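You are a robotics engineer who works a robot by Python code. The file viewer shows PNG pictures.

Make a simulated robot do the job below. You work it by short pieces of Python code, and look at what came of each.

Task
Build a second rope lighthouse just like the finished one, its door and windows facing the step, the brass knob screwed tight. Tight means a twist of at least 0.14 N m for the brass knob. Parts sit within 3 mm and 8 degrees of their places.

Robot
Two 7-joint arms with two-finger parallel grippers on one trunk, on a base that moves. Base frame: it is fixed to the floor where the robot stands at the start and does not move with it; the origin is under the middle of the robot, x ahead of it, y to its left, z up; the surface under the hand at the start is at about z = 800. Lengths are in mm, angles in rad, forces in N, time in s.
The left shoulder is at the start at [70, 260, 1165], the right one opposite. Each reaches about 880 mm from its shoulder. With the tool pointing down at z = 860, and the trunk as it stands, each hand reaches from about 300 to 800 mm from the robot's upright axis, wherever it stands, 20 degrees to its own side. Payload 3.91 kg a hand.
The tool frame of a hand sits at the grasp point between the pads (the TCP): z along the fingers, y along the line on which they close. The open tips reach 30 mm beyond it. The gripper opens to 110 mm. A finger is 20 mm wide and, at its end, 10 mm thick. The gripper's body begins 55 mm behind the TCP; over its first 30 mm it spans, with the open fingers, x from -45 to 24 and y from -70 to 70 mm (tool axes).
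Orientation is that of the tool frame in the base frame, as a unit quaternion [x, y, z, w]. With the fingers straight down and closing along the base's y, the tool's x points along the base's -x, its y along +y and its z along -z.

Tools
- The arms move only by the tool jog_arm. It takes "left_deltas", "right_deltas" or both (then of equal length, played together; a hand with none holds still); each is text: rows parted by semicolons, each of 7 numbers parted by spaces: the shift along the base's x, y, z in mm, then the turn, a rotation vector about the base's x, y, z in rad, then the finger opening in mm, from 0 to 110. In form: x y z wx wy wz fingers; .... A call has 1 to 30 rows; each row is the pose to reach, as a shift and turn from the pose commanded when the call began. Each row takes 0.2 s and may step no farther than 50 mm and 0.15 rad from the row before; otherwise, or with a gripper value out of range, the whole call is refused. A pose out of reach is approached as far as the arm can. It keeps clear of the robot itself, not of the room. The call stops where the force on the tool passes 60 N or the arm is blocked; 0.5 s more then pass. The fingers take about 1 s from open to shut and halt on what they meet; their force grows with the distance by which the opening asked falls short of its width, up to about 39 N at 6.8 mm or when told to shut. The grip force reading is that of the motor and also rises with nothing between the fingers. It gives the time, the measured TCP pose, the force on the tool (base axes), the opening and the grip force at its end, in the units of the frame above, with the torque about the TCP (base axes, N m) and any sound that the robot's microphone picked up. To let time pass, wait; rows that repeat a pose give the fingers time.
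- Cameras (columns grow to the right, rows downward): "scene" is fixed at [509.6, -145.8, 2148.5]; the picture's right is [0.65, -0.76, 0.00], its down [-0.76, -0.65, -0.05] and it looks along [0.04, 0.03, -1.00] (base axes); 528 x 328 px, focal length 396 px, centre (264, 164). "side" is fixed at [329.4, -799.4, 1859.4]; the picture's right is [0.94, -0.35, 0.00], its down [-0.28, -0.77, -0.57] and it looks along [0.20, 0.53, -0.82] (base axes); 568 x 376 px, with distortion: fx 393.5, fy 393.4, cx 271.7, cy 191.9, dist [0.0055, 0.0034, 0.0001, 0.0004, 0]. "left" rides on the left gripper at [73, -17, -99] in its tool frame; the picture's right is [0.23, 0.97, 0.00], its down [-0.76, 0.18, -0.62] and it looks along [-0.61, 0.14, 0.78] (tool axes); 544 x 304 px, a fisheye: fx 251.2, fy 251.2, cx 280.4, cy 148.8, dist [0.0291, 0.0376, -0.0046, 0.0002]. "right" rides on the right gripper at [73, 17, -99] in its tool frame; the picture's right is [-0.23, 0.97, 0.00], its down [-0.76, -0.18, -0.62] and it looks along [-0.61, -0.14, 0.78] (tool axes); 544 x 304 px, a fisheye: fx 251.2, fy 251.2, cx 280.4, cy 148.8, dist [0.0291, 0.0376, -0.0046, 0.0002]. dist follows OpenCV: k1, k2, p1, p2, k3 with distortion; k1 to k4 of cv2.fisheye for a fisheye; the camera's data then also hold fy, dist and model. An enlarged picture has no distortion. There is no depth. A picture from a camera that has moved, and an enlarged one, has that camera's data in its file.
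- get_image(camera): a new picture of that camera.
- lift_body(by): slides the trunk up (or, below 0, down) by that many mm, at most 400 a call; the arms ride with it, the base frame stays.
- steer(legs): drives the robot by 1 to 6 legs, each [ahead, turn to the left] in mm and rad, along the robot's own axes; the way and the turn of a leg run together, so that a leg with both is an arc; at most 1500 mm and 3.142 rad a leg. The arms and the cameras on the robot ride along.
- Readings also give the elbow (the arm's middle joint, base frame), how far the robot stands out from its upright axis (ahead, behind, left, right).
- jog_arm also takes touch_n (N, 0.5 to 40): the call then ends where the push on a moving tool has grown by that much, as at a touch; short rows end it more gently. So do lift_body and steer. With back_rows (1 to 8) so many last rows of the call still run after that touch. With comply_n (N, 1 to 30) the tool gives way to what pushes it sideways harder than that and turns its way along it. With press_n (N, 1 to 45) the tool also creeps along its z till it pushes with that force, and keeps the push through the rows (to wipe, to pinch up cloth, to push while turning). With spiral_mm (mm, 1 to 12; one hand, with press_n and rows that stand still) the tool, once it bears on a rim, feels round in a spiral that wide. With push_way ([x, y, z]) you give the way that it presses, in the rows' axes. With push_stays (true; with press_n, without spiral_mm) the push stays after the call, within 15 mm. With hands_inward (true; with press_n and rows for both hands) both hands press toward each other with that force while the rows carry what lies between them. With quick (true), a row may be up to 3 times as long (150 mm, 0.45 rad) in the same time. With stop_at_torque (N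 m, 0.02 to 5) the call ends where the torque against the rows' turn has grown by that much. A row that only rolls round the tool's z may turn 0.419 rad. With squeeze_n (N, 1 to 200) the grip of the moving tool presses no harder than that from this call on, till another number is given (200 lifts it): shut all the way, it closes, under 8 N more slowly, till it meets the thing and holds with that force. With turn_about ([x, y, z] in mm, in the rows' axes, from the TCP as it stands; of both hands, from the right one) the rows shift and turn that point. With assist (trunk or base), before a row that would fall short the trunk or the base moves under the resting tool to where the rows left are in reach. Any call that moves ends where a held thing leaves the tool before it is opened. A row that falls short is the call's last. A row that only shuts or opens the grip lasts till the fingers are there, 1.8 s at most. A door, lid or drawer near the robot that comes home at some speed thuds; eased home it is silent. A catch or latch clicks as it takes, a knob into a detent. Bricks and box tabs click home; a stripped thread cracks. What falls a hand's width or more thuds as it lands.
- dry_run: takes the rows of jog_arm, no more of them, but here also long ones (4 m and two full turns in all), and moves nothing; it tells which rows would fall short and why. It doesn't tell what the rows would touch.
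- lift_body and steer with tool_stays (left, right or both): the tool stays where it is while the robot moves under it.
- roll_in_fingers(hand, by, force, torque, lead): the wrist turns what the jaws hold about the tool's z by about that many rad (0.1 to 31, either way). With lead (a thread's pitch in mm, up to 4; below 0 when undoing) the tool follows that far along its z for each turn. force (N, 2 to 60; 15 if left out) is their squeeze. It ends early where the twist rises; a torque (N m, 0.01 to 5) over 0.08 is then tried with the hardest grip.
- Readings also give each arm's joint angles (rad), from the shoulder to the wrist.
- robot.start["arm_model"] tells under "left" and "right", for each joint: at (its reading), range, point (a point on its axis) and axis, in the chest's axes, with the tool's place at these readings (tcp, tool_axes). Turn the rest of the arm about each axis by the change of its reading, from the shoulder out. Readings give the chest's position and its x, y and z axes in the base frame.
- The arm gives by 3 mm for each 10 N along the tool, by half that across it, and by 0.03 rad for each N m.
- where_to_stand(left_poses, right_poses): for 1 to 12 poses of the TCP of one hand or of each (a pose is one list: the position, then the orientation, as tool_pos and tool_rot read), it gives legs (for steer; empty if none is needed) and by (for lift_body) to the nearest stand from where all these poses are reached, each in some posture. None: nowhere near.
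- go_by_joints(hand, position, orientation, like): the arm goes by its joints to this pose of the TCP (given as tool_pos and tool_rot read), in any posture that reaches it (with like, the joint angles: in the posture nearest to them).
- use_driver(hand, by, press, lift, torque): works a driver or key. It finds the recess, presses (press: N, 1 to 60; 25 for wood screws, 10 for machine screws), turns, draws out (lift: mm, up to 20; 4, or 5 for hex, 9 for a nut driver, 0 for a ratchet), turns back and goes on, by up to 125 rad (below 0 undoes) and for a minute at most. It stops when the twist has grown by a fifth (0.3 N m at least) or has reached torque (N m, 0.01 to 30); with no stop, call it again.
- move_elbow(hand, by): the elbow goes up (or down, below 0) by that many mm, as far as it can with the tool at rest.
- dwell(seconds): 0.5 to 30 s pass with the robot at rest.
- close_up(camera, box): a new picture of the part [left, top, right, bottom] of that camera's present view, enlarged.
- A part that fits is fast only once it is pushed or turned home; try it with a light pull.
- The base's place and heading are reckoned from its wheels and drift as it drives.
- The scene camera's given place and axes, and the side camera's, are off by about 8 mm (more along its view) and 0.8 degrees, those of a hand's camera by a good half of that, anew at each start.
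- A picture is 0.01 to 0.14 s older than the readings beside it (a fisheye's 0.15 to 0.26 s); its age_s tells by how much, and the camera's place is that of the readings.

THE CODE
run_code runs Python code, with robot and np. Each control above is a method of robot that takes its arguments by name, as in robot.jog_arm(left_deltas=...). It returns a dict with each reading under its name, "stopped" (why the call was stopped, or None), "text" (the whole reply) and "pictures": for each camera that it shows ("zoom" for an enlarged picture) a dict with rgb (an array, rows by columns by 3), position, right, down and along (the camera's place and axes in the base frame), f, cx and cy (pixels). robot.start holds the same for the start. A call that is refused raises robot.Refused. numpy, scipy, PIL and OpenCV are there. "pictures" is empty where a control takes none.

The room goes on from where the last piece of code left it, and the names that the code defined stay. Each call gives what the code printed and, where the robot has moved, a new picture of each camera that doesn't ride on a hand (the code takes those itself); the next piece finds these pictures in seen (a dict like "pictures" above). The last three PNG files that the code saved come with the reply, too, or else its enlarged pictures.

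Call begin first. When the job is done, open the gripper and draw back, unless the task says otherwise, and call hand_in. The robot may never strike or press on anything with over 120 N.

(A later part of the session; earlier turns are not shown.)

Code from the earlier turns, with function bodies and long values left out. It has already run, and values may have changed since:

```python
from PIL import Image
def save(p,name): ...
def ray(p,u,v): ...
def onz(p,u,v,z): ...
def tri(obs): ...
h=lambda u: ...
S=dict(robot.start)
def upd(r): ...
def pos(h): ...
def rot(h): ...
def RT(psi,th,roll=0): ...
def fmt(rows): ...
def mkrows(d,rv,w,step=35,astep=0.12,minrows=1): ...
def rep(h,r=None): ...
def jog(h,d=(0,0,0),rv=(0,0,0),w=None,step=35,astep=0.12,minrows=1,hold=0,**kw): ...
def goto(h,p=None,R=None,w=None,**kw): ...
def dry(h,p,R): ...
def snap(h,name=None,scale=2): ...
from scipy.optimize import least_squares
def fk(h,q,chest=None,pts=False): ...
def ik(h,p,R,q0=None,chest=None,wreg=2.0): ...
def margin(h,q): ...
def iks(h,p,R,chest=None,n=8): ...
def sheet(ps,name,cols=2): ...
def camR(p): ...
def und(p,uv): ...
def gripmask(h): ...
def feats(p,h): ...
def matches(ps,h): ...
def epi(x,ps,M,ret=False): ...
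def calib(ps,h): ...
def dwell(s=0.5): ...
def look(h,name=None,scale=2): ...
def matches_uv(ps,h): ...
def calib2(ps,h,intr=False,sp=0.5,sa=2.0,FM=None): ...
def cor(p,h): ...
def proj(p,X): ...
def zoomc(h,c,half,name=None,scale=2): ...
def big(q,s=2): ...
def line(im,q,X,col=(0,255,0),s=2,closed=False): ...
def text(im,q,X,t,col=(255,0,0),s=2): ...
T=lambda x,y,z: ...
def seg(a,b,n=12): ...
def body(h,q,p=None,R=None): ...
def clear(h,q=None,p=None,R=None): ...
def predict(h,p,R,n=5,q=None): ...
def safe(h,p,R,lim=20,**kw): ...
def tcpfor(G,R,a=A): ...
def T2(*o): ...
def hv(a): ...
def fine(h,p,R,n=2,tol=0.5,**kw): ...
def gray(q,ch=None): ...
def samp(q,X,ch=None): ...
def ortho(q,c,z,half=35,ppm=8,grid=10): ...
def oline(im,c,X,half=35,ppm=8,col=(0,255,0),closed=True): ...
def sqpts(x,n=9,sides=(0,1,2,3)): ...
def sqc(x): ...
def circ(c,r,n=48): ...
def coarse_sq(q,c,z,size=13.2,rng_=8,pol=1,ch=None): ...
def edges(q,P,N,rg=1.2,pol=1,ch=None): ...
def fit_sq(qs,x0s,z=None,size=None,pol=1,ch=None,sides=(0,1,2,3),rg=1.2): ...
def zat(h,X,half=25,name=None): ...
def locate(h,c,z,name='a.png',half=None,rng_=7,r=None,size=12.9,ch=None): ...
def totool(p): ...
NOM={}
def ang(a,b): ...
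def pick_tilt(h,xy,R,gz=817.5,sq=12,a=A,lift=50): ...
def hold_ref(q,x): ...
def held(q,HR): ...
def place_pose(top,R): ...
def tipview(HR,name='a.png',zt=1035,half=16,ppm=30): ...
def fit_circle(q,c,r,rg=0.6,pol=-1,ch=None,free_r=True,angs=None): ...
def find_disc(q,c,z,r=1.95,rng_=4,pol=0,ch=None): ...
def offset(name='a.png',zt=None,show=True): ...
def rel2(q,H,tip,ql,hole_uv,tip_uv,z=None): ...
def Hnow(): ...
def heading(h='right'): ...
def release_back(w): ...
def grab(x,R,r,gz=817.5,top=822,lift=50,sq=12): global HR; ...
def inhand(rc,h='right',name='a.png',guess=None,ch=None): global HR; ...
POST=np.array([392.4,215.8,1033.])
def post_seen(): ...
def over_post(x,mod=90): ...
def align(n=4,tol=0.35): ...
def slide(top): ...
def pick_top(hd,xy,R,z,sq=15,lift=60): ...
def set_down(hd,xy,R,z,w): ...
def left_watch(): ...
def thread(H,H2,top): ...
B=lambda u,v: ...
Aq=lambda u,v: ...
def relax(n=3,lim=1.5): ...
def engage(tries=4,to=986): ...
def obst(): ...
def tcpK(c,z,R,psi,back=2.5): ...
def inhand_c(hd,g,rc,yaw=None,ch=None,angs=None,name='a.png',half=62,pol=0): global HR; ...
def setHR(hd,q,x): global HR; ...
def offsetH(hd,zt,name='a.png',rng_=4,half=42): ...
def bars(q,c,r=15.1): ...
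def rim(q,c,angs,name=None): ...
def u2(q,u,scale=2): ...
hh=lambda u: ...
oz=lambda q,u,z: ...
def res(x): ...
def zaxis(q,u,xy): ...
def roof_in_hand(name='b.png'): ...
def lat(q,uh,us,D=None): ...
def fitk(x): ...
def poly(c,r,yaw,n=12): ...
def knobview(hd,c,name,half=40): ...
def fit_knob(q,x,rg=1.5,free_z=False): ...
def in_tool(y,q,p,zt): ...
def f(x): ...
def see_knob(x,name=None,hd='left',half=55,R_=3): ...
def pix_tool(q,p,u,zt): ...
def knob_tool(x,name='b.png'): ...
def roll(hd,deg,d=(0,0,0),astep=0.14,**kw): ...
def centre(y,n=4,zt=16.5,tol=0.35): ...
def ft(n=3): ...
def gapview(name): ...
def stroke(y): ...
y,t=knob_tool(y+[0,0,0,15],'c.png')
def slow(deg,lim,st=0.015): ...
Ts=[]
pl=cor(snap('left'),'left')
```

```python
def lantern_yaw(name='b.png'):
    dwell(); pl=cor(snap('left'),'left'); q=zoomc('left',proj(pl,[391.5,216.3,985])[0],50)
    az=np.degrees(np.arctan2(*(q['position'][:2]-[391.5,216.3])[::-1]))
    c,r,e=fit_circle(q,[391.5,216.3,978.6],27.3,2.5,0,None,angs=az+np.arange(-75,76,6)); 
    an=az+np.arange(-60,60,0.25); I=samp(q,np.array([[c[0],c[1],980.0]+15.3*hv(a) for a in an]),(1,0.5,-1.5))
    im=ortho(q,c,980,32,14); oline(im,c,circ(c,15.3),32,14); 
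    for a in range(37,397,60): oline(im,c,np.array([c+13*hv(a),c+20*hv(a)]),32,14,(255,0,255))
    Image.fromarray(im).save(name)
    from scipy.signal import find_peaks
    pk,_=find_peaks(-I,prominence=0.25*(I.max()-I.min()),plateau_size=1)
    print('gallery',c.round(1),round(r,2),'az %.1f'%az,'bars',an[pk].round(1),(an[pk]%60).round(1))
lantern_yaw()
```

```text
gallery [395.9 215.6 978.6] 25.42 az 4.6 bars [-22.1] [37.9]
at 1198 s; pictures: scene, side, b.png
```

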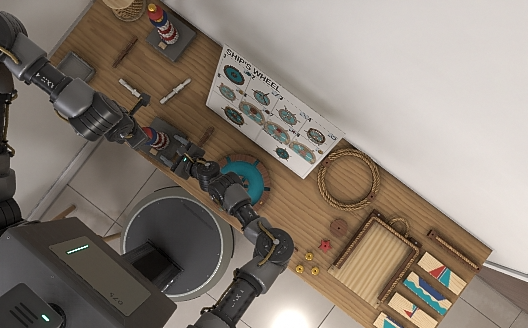

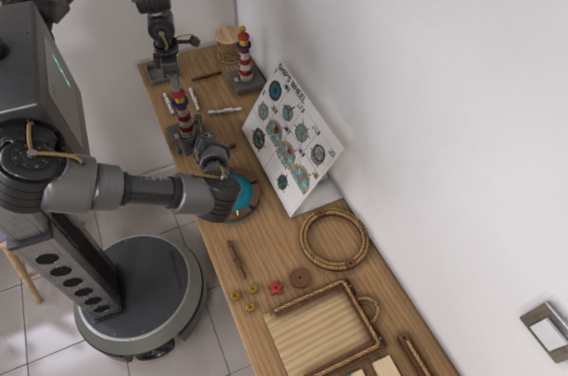

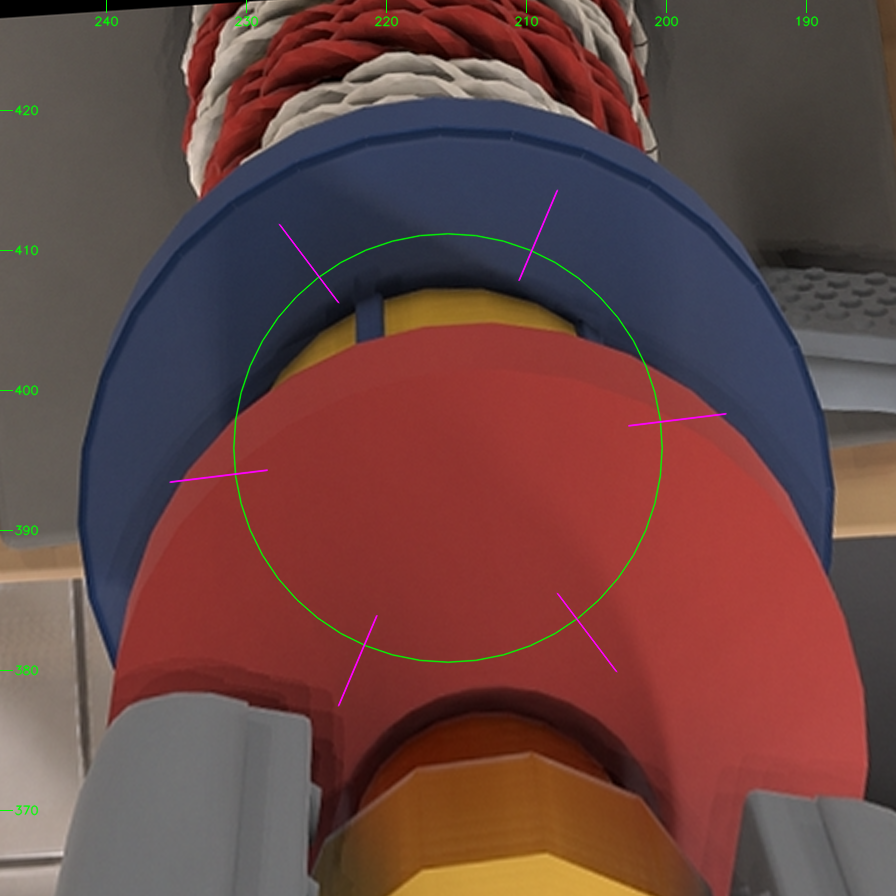

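```python
for i in range(3):
    r=roll('left',50,d=(0,0,50/360),astep=0.04); print(r['left_wrist_torque'],r['left_force'],heading('left'))
jog('left',w=31); roll('left',-130,astep=0.14); dwell()
y,t=knob_tool(y+[0,0,0,(heading('left')+15)%30-y[3]],'c.png')
if t is not None: print(t)
pl=cor(snap('left'),'left'); zoomc('left',proj(pl,[391.5,216.3,1000])[0],60,'b.png')
for hd_ in [82,97]:
    p_=np.r_[POST[:2],993.3]-20*hv(hd_); print(hd_,ik('right',p_,RT(hd_,90)))
```

```text
[0.03, 0.01, -0.12] [2.5, 1.5, 1.6] 40.24029457501114
[0.03, 0.02, -0.01] [-0.4, -0.6, 1.7] 90.40491224880545
[-0.04, 0.01, -0.02] [-0.5, 0.0, 1.9] 140.9545964467351
knob [ 390.69  213.26 1043.19   21.41] e 0.009 in tool [ 0.68  1.11 17.34] off axis [ 0.38 -0.39] yaw rel -4.4 pos [ 391.8  215.3 1061.8]
[ 0.68477295  1.11369891 17.34054263]
82 (array([ 0.8 ,  0.18, -1.68,  1.69,  0.2 , -0.03, -2.35]), 0.0, array([ 339., -297., 1041.]))
97 (array([ 0.9 ,  0.16, -1.66,  1.54,  0.01,  0.29, -2.25]), 0.0, array([ 365., -290., 1069.]))
at 1218 s; pictures: scene, side, c.png, b.png
```

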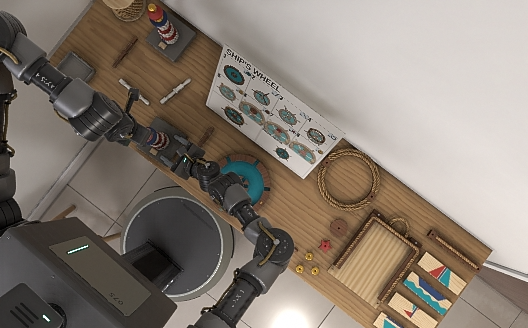

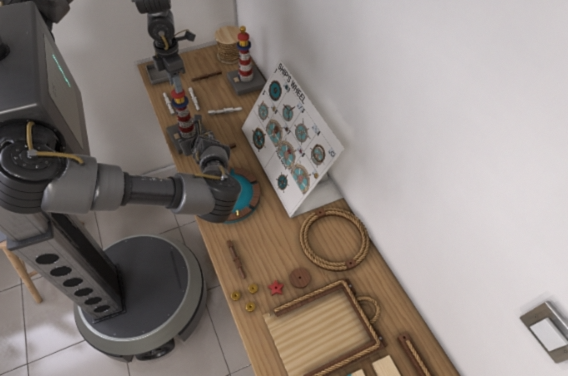

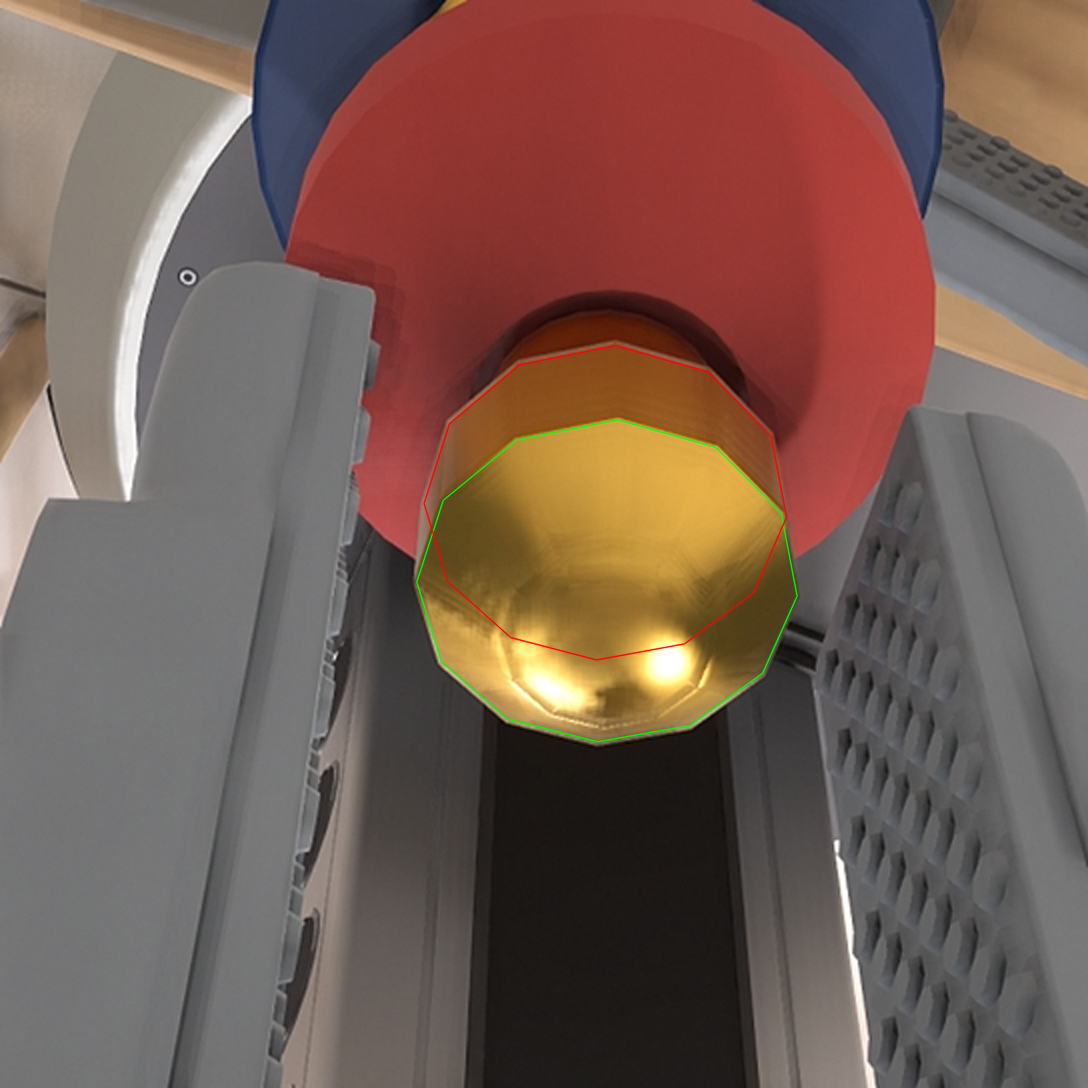

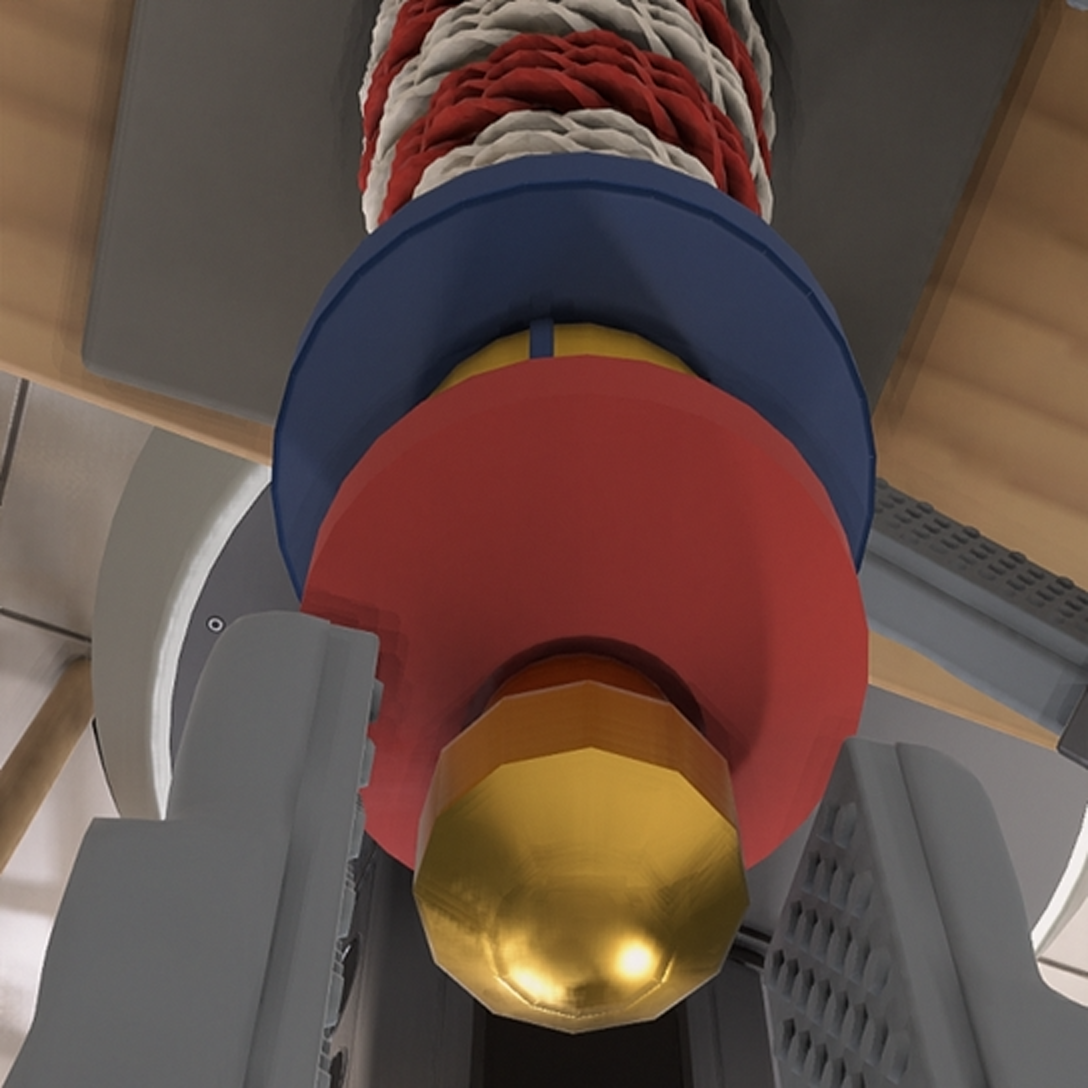

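```python
roll('left',100,astep=0.14); roll('left',30,astep=0.14); print(heading('left'))
jog('right',d=(0,0,25),step=5); dwell(); rep('right')
safe('right',[404,100,930],RT(96,62),touch_n=6,w=52)
RLn=RT(95,90); P0=np.r_[POST[:2],993.3]
safe('right',P0-95*hv(95),RLn,touch_n=6); fine('right',P0-75*hv(95),RLn,2,touch_n=4); rep('right')
pr=cor(snap('right','a.png'),'right'); qr=zoomc('right',proj(pr,[POST[0],POST[1],1000])[0],62,'b.png')
```

```text
140.73878440103385
right pos [398.1 153.3 870.9] F [0.2, 0.7, 0.2] T [0.0, 0.01, 0.0] w 70.8 g 0.0 q [1.052, 0.129, -1.838, 1.515, -0.312, -0.038, -2.161] elb [395.5, -277.3, 1109.5] stop: None
   right [404.6 100.4 928.8] q [1.091, 0.326, -1.78, 1.731, -0.278, -0.002, -2.149] clear [(120, 'grip', 'table'), (126, 'grip', 'tower')]
   right [400.1 121.  995.1] q [0.89, 0.354, -1.646, 1.698, 0.019, 0.293, -2.276] clear [(121, 'grip', 'tower'), (131, 'neck', 'tower')]
right pos [399.1 140.  990.9] F [0.0, -0.7, 0.6] T [0.01, 0.0, -0.02] w 52.4 g 0.0 q [0.887, 0.304, -1.648, 1.656, 0.016, 0.29, -2.278] elb [357.6, -343.9, 1071.4] stop: None
at 1234 s; pictures: scene, side, a.png, b.png
```

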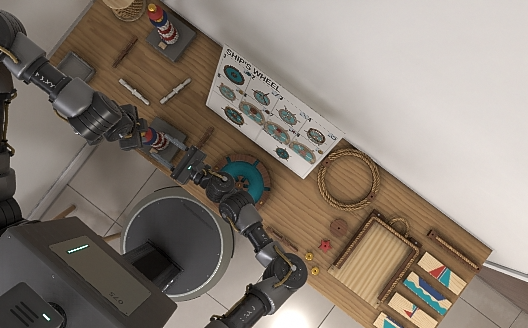

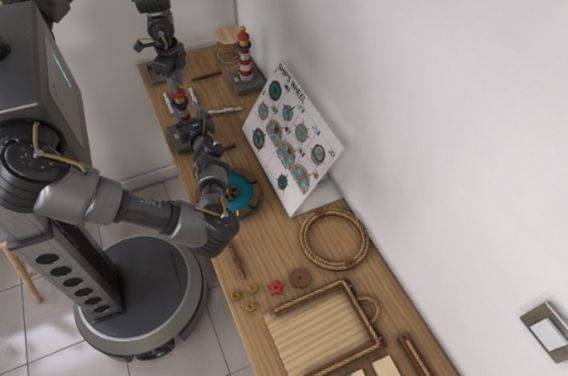

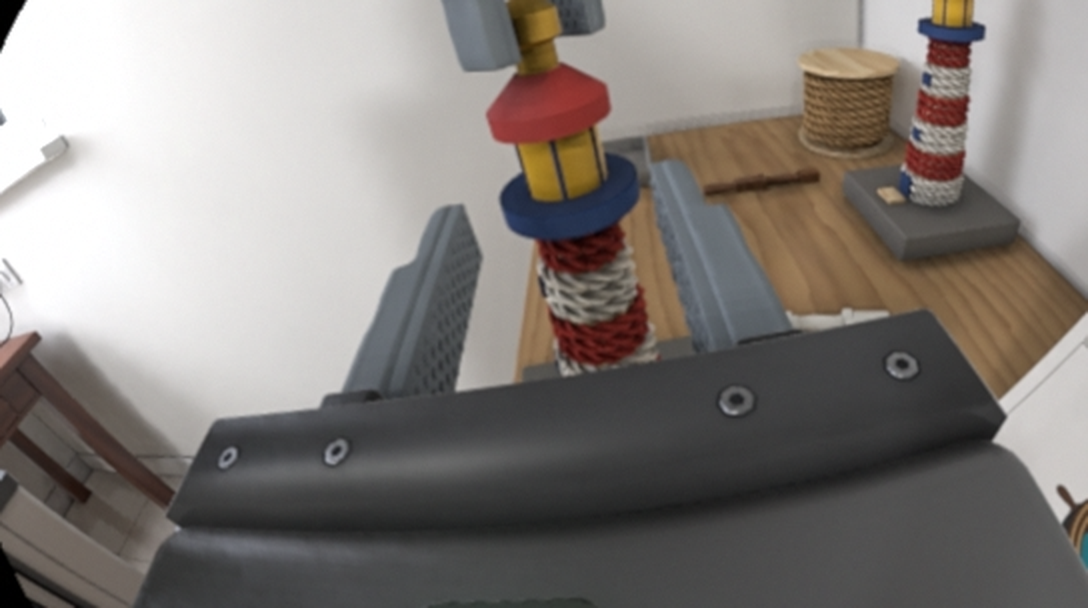

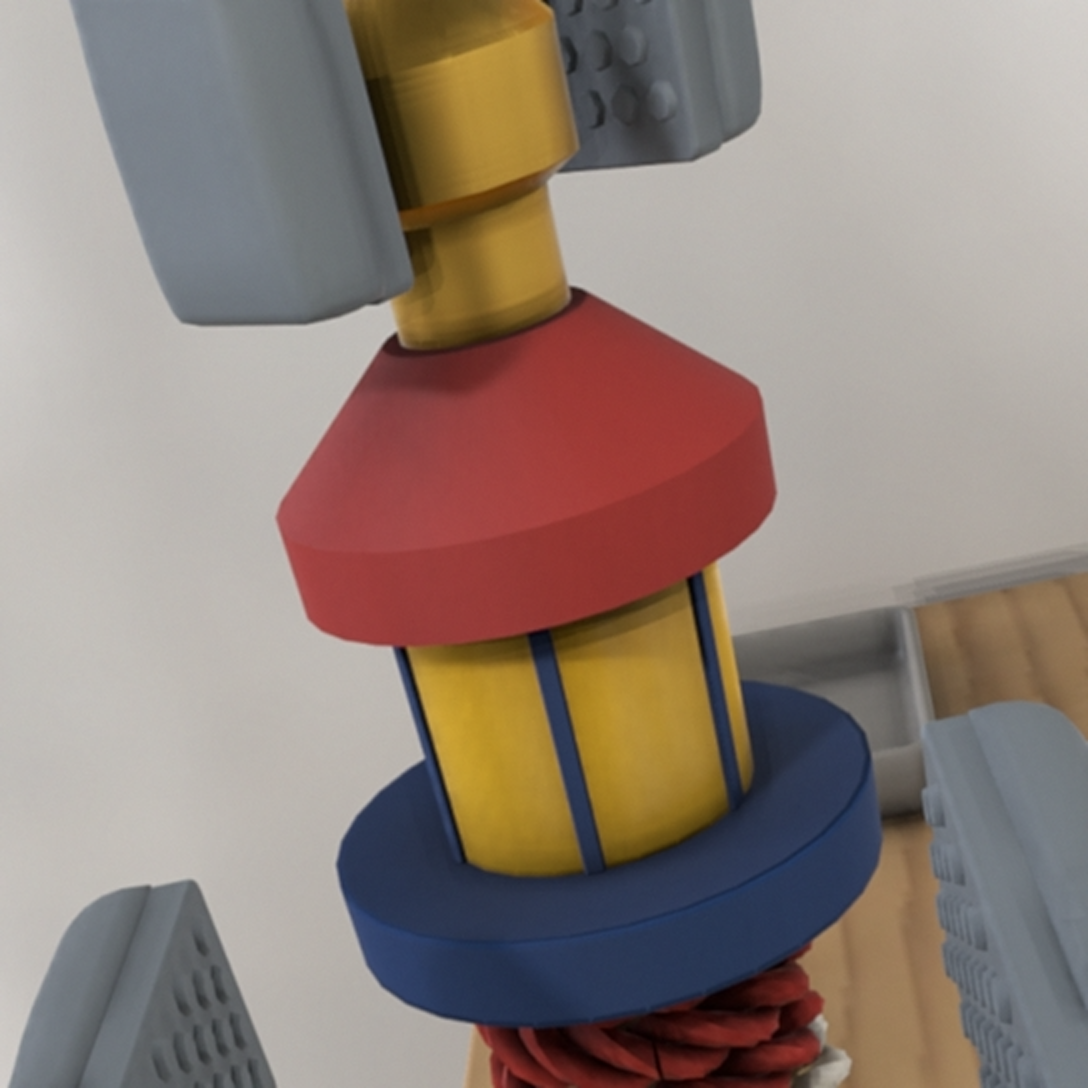

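```python
pts=[(336,862),(352,896),(402,926),(470,940),(560,940),(650,922),(740,886),(808,843),(852,795),(868,750),(852,716),(808,692),(360,812),(400,776)]
for z in [975,978.6,982]:
    V=np.array([oz(qr,u,z) for u in pts]); s=least_squares(lambda x:np.linalg.norm(V[:,:2]-x[:2],axis=1)-x[2],[392,216,27]); 
    B=np.array([oz(qr,u,z) for u in [(460,864),(595,873),(737,808)]])
    print(z,s.x.round(2),np.abs(s.fun).mean().round(2),'bars',(np.degrees(np.arctan2(*(B[:,:2]-s.x[:2])[:,::-1].T))%60).round(1),np.linalg.norm(B[:,:2]-s.x[:2],axis=1).round(1),'tool',rot('right').inv().apply(np.r_[s.x[:2],z]-pos('right')).round(1))
for u in [(929,724),(193,881)]: 
    o,d=ray(qr,*hh(u)); o=rot('right').inv().apply(o-pos('right')); d=rot('right').inv().apply(d); print(o+d*(30-o[2])/d[2])
```

```text
975 [391.07 226.01  27.96] 0.25 bars [35.6 33.6 33.3] [16.7 16.3 16.5] tool [-15.9   0.1  86.4]
978.6 [392.49 218.32  26.78] 0.24 bars [35.6 33.6 33.3] [16.  15.6 15.8] tool [-12.3   0.8  78.6]
982 [393.84 211.05  25.66] 0.23 bars [35.6 33.6 33.3] [15.3 15.  15.2] tool [-8.9  1.4 71.2]
[10.47526129 28.9543731  30.        ]
[ 10.3668563  -25.55126865  30.        ]
at 1234 s; pictures: none, as the robot has not moved
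```

```python
d=rot('right').apply([3,-1.1,30]); r=jog('right',d=d,step=6,touch_n=2.5); dwell(); rep('right'); assert not r['stopped']
r=jog('right',d=rot('right').apply([0,0,27]),step=3,touch_n=2.5); dwell(); rep('right')
pr=cor(snap('right'),'right'); qr=zoomc('right',proj(pr,[POST[0],POST[1],1000])[0],80,'b.png')
pl=cor(snap('left'),'left'); ql=zoomc('left',proj(pl,[391.5,216.3,1000])[0],70,'a.png')
```

```text
right pos [395.4 170.3 993.5] F [-0.1, -0.6, 0.9] T [-0.03, -0.01, 0.03] w 52.4 g 0.1 q [0.885, 0.232, -1.642, 1.616, 0.01, 0.258, -2.274] elb [361.7, -316.0, 1068.7] stop: None
right pos [393.2 196.4 995.2] F [0.6, 0.6, 0.4] T [-0.02, 0.01, 0.0] w 52.4 g 0.0 q [0.88, 0.166, -1.639, 1.567, 0.01, 0.241, -2.276] elb [359.7, -291.1, 1062.0] stop: None
at 1239 s; pictures: scene, side, b.png, a.png
```

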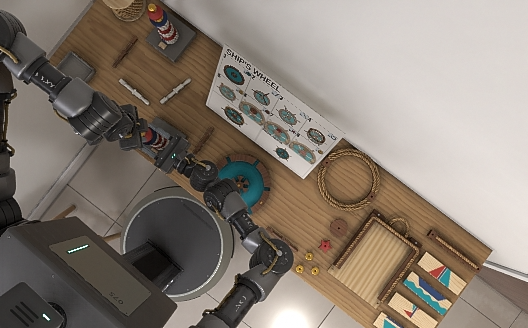

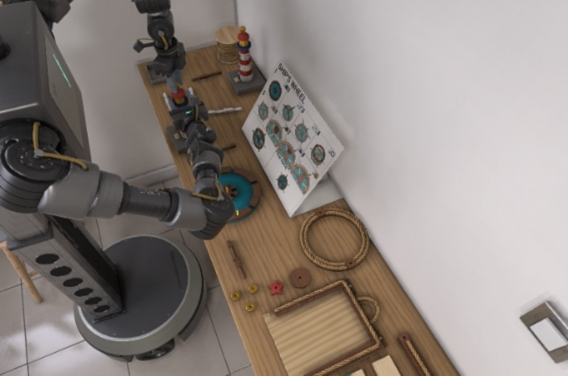

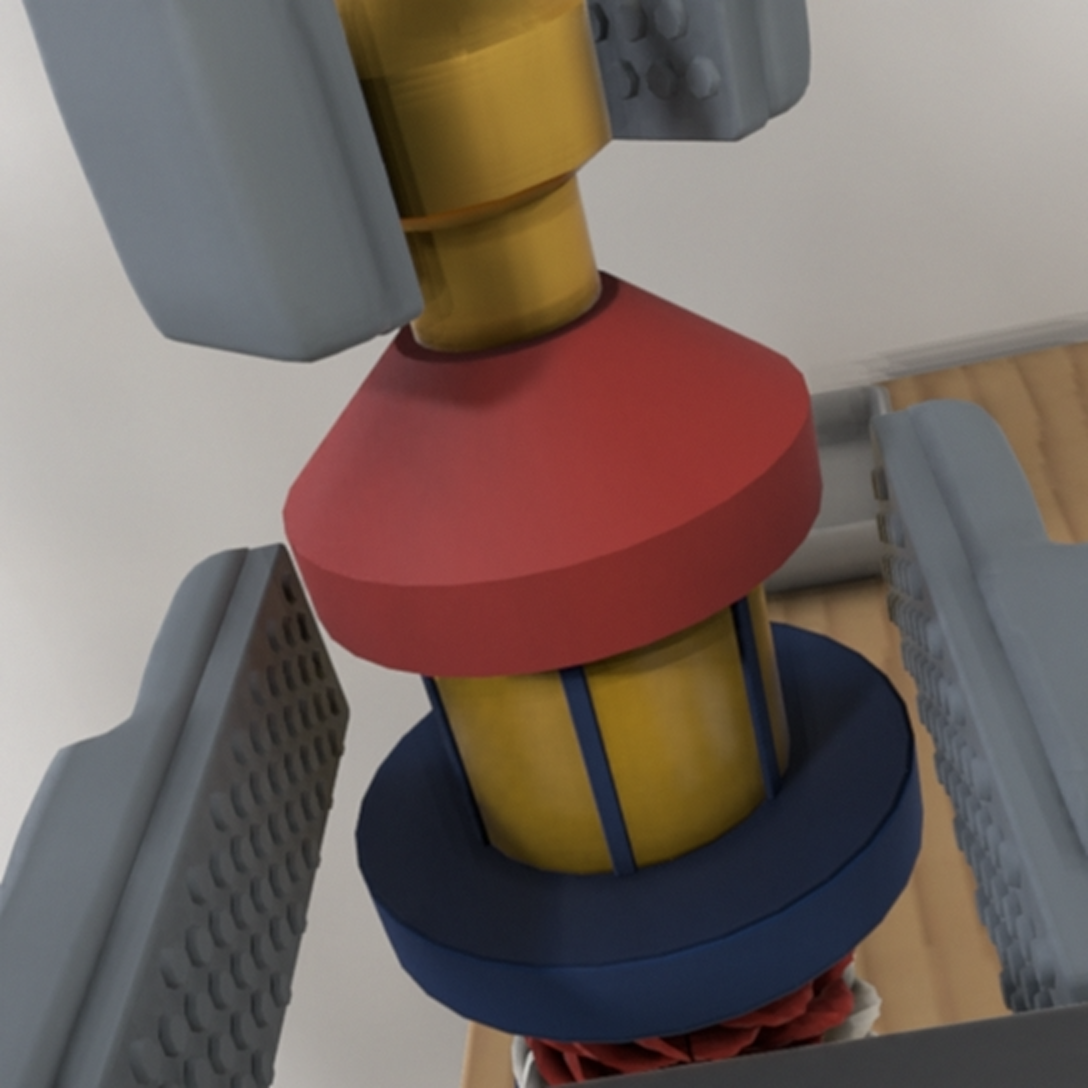

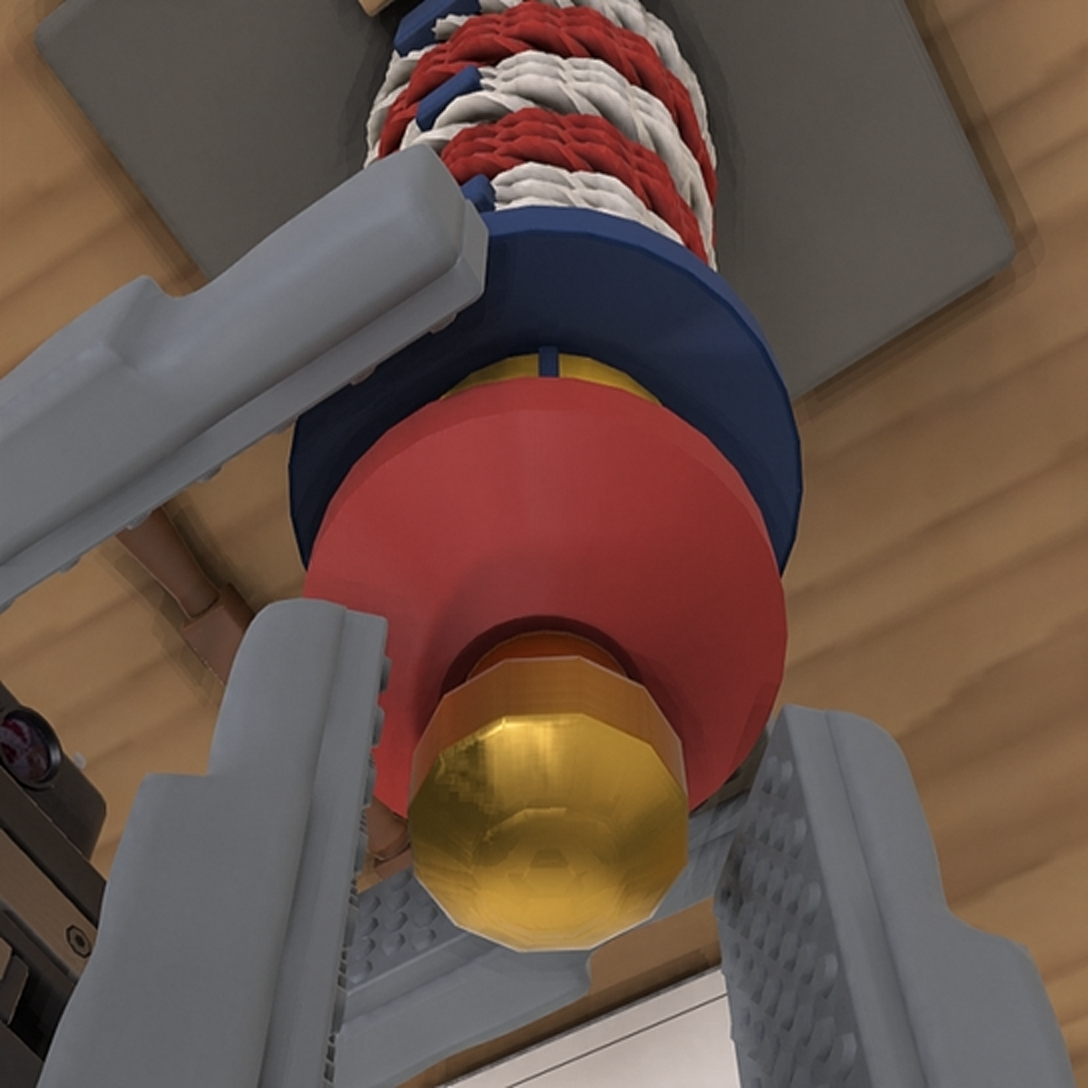

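```python
NR=cor(NOM['right'],'right')
def ptool(q,p,u,ax,val):
    o,d=ray(q,*hh(u)); d=camR(NR)@(camR(p).T@d); return NR['position']+d*(val-NR['position'][ax])/d[ax]
pts=[(356,835),(378,902),(425,942),(490,962),(570,966),(660,953),(750,922),(830,872),(885,815),(914,755),(905,700),(868,657),(375,775)]
for xg in [-17,-15,-13]:
    V=np.array([ptool(qr,pr,u,0,xg) for u in pts]); s=least_squares(lambda x:np.linalg.norm(V[:,1:]-x[:2],axis=1)-x[2],[0,20,27])
    B=np.array([ptool(qr,pr,u,0,xg) for u in [(487,845),(625,875),(773,797)]])
    print(xg,s.x.round(2),np.abs(s.fun).mean().round(2),np.linalg.norm(B[:,1:]-s.x[:2],axis=1).round(1))
rp=[(305,617),(355,660),(430,678),(520,675),(620,655),(710,620),(785,565),(820,500)]
for xg in [12,14,16]:
    V=np.array([ptool(qr,pr,u,0,xg) for u in rp]); s=least_squares(lambda x:np.linalg.norm(V[:,1:]-x[:2],axis=1)-x[2],[0,20,22]); print('roof',xg,s.x.round(2),np.abs(s.fun).mean().round(2))
for u in [(873,420),(283,543),(350,710)]: print(ptool(qr,pr,u,2,30).round(2))
```

```text
-17 [ 0.64 20.79 26.89] 0.21 [15.6 16.  16. ]
-15 [ 1.01 17.99 26.25] 0.2 [15.3 15.7 15.6]
-13 [ 1.39 15.18 25.62] 0.2 [14.9 15.3 15.2]
roof 12 [ 1.26 14.2  21.28] 0.21
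roof 14 [ 1.81 10.17 20.52] 0.2
roof 16 [ 2.36  6.13 19.75] 0.19
[ 8.3  28.35 30.  ]
[  8.42 -26.2   30.  ]
[-10.63 -26.03  30.  ]
at 1239 s; pictures: none, as the robot has not moved
```

```python
jog('right',d=rot('right').apply([-2.6,-0.3,0]),hold=2); rep('right')
jog('right',w=0,squeeze_n=22); dwell(); rep('right')
ta=rot('right').apply([0,0,20]); 
jog('right',rv=(0,0,np.radians(4)),astep=0.015,turn_about=[float(v) for v in ta]); dwell(1); rep('right'); print(heading('right'))
relax(); 
pr=cor(snap('right'),'right'); qr=zoomc('right',proj(pr,[POST[0],POST[1],1000])[0],80,'b.png')
pl=cor(snap('left'),'left'); ql=zoomc('left',proj(pl,[391.5,216.3,1000])[0],70,'a.png')
```

```text
right pos [394.4 196.6 991.5] F [1.1, 0.7, 0.1] T [0.02, -0.01, -0.01] w 52.4 g 0.1 q [0.876, 0.164, -1.641, 1.557, 0.012, 0.248, -2.279] elb [361.1, -292.0, 1062.2] stop: None
right pos [394.1 196.5 991.1] F [-0.9, -0.5, 0.0] T [-0.01, 0.0, 0.0] w 29.8 g 19.3 q [0.876, 0.164, -1.642, 1.559, 0.01, 0.248, -2.278] elb [361.1, -292.0, 1062.2] stop: None
right pos [394.7 197.3 991.7] F [-1.7, -0.5, -4.4] T [-0.08, -0.03, 0.01] w 29.8 g 19.6 q [0.906, 0.152, -1.648, 1.515, -0.024, 0.33, -2.258] elb [369.5, -286.6, 1069.7] stop: None
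98.9466132733919
F [-1.0, -1.4, -4.4]
F [2.4, -1.5, 0.4]
F [2.3, 2.3, -0.3]
at 1249 s; pictures: scene, side, b.png, a.png
```

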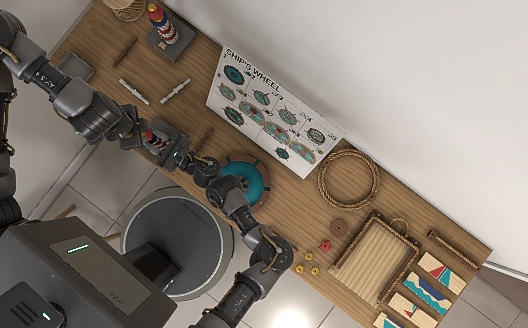

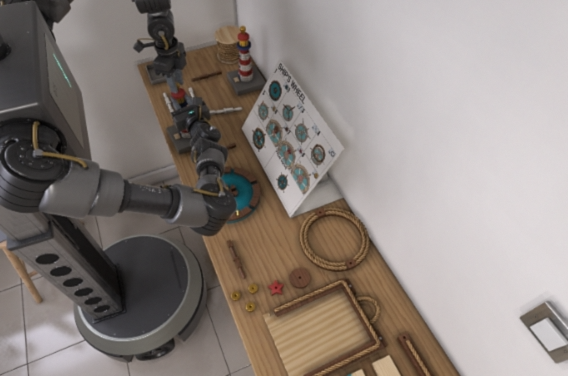

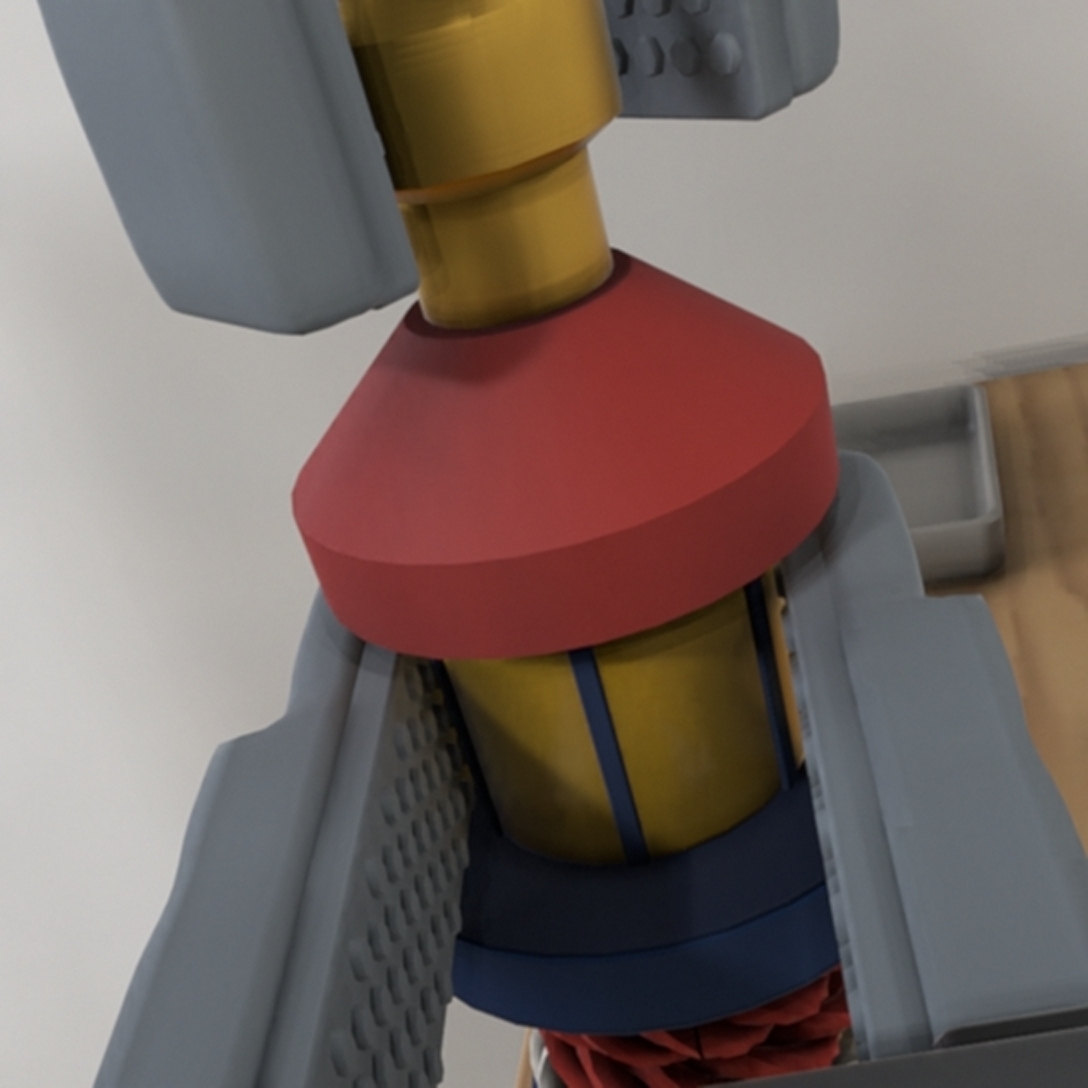

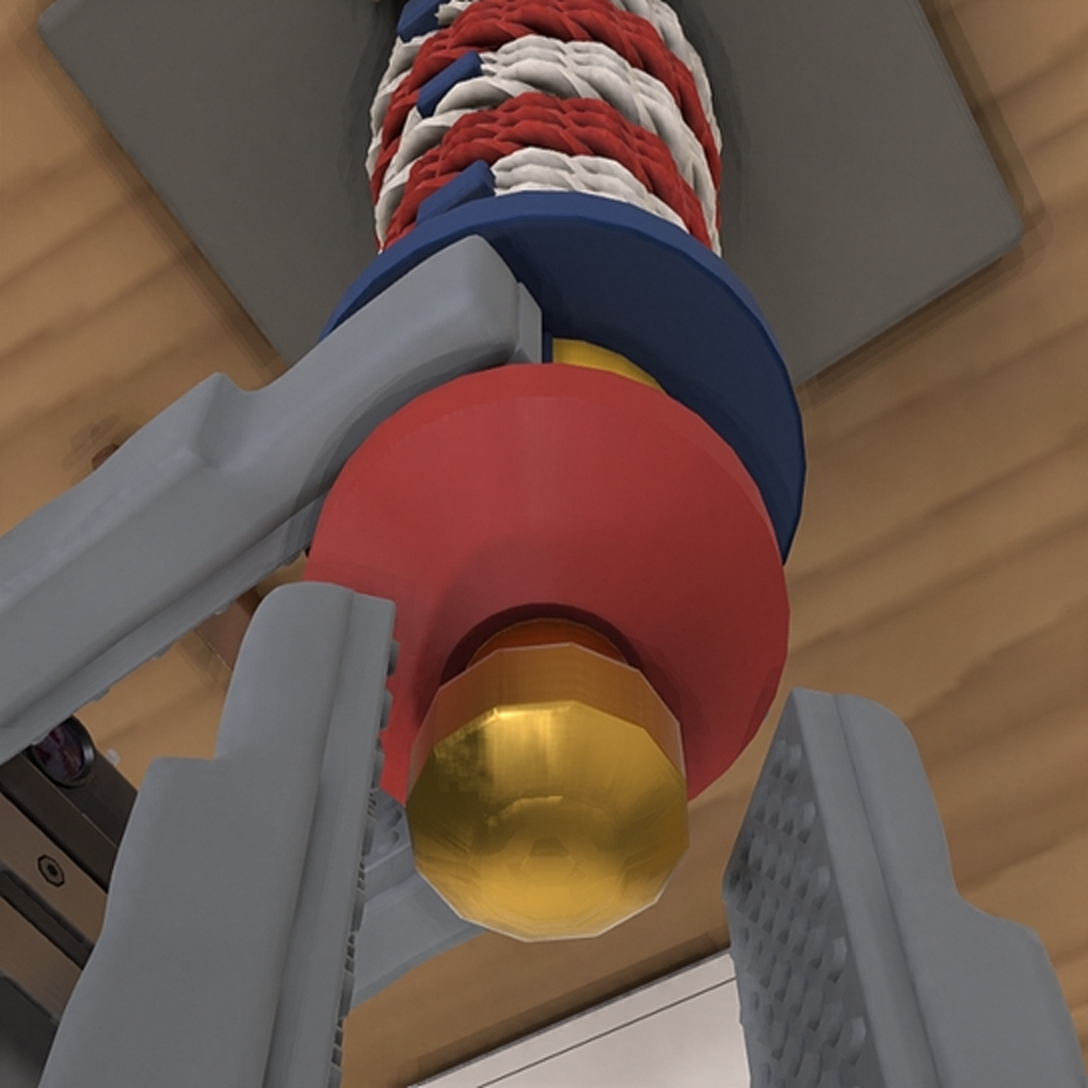

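```python
dwell(1); print(S['right_force'])
jog('right',d=(0,0,-1.8),hold=2); dwell(1); rep('right')
y=np.array([391.5,216,1044,(heading('left')+15-2)%30]); y,t=centre(y,n=3,zt=17,tol=0.45); rep('right')
jog('left',w=0,squeeze_n=32); ft(3); rep('left')
log=[]
for i in range(8):
    r=slow(20,0.2,0.025); log.append((heading('left'),r['left_wrist_torque'][2])); print('   R',r['right_force'],r['right_wrist_torque'])
    if r['stopped'] or np.mean([a[1] for a in log[-2:]])>=0.17: break
pl=cor(snap('left'),'left'); ql=zoomc('left',proj(pl,[391.5,216.3,1000])[0],70,'a.png')
pr=cor(snap('right'),'right'); qr=zoomc('right',proj(pr,[POST[0],POST[1],1000])[0],80,'b.png')
```

```text
[1.4, 0.2, 0.1]
right pos [394.6 197.2 991.6] F [2.8, -0.4, -0.1] T [-0.06, -0.01, -0.1] w 29.8 g 19.0 q [0.902, 0.152, -1.648, 1.515, -0.023, 0.328, -2.26] elb [370.2, -288.5, 1067.6] stop: None
knob [ 391.21  217.19 1042.83   -5.47] e 0.007 in tool [ 0.72 -0.08 16.72] off axis [ 0.42 -1.58] yaw rel -11.0 pos [ 392.8  216.5 1061.2]
knob [ 391.41  216.17 1045.16   -5.58] e 0.005 in tool [-0.05  3.05 16.78] off axis [-0.35  1.55] yaw rel -11.1 pos [ 390.9  214.6 1060.9]
knob [ 391.98  217.16 1042.99   -5.61] e 0.010 in tool [-0.29  2.09 17.33] off axis [-0.59  0.59] yaw rel -11.1 pos [ 391.   216.  1061.5]
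knob [ 392.23  215.1  1042.63   -5.55] e 0.003 in tool [ 0.49  1.39 16.51] off axis [ 0.19 -0.11] yaw rel -11.0 pos [ 393.4  215.5 1061.8]
right pos [394.5 197.2 991.6] F [3.0, -0.5, -0.1] T [-0.04, 0.01, -0.12] w 29.8 g 19.0 q [0.902, 0.152, -1.648, 1.513, -0.021, 0.33, -2.262] elb [367.0, -286.6, 1071.2] stop: None
L F [ 0.4 -2.9  0. ] T [-0.113  0.08  -0.003] z 1061.5 hd 140.5 w 20.7 | R F [3.2, 0.8, -0.2]
left pos [ 393.6  215.3 1061.5] F [0.8, -2.7, -0.2] T [-0.07, 0.07, 0.03] w 20.7 g 29.5 q [1.943, 0.55, -2.025, 2.36, -1.169, 0.042, 2.628] elb [389.5, 435.5, 1417.4] stop: None
start T 0.03 end T 0.06 F [-2.8, -0.9, 1.1] hd 120.8 []
   R [2.9, 0.0, 0.0] [-0.03, 0.01, -0.09]
start T 0.06 end T 0.09 F [-2.0, 0.7, 0.8] hd 100.9 []
   R [2.1, 0.8, 0.6] [-0.01, -0.03, -0.11]
start T 0.09 end T 0.09 F [-2.7, 0.2, -1.1] hd 80.8 []
   R [2.4, -0.7, -0.2] [0.01, -0.04, -0.12]
start T 0.09 end T 0.13 F [-2.1, 0.0, 0.6] hd 60.8 []
   R [3.9, -0.1, -0.7] [0.03, -0.01, -0.13]
start T 0.13 end T 0.09 F [-2.1, -2.0, 0.8] hd 41.1 []
   R [3.0, -0.5, -0.5] [-0.01, -0.03, -0.13]
start T 0.09 end T 0.14 F [-2.9, 1.1, 1.0] hd 21.2 []
   R [3.6, -1.4, 0.1] [0.01, -0.04, -0.17]
start T 0.14 end T 0.21 F [-1.7, -0.7, 0.1] hd 0.9 []
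   R [2.6, 0.3, -0.3] [0.0, -0.02, -0.19]
at 1280 s; pictures: scene, side, c.png, a.png, b.png
```

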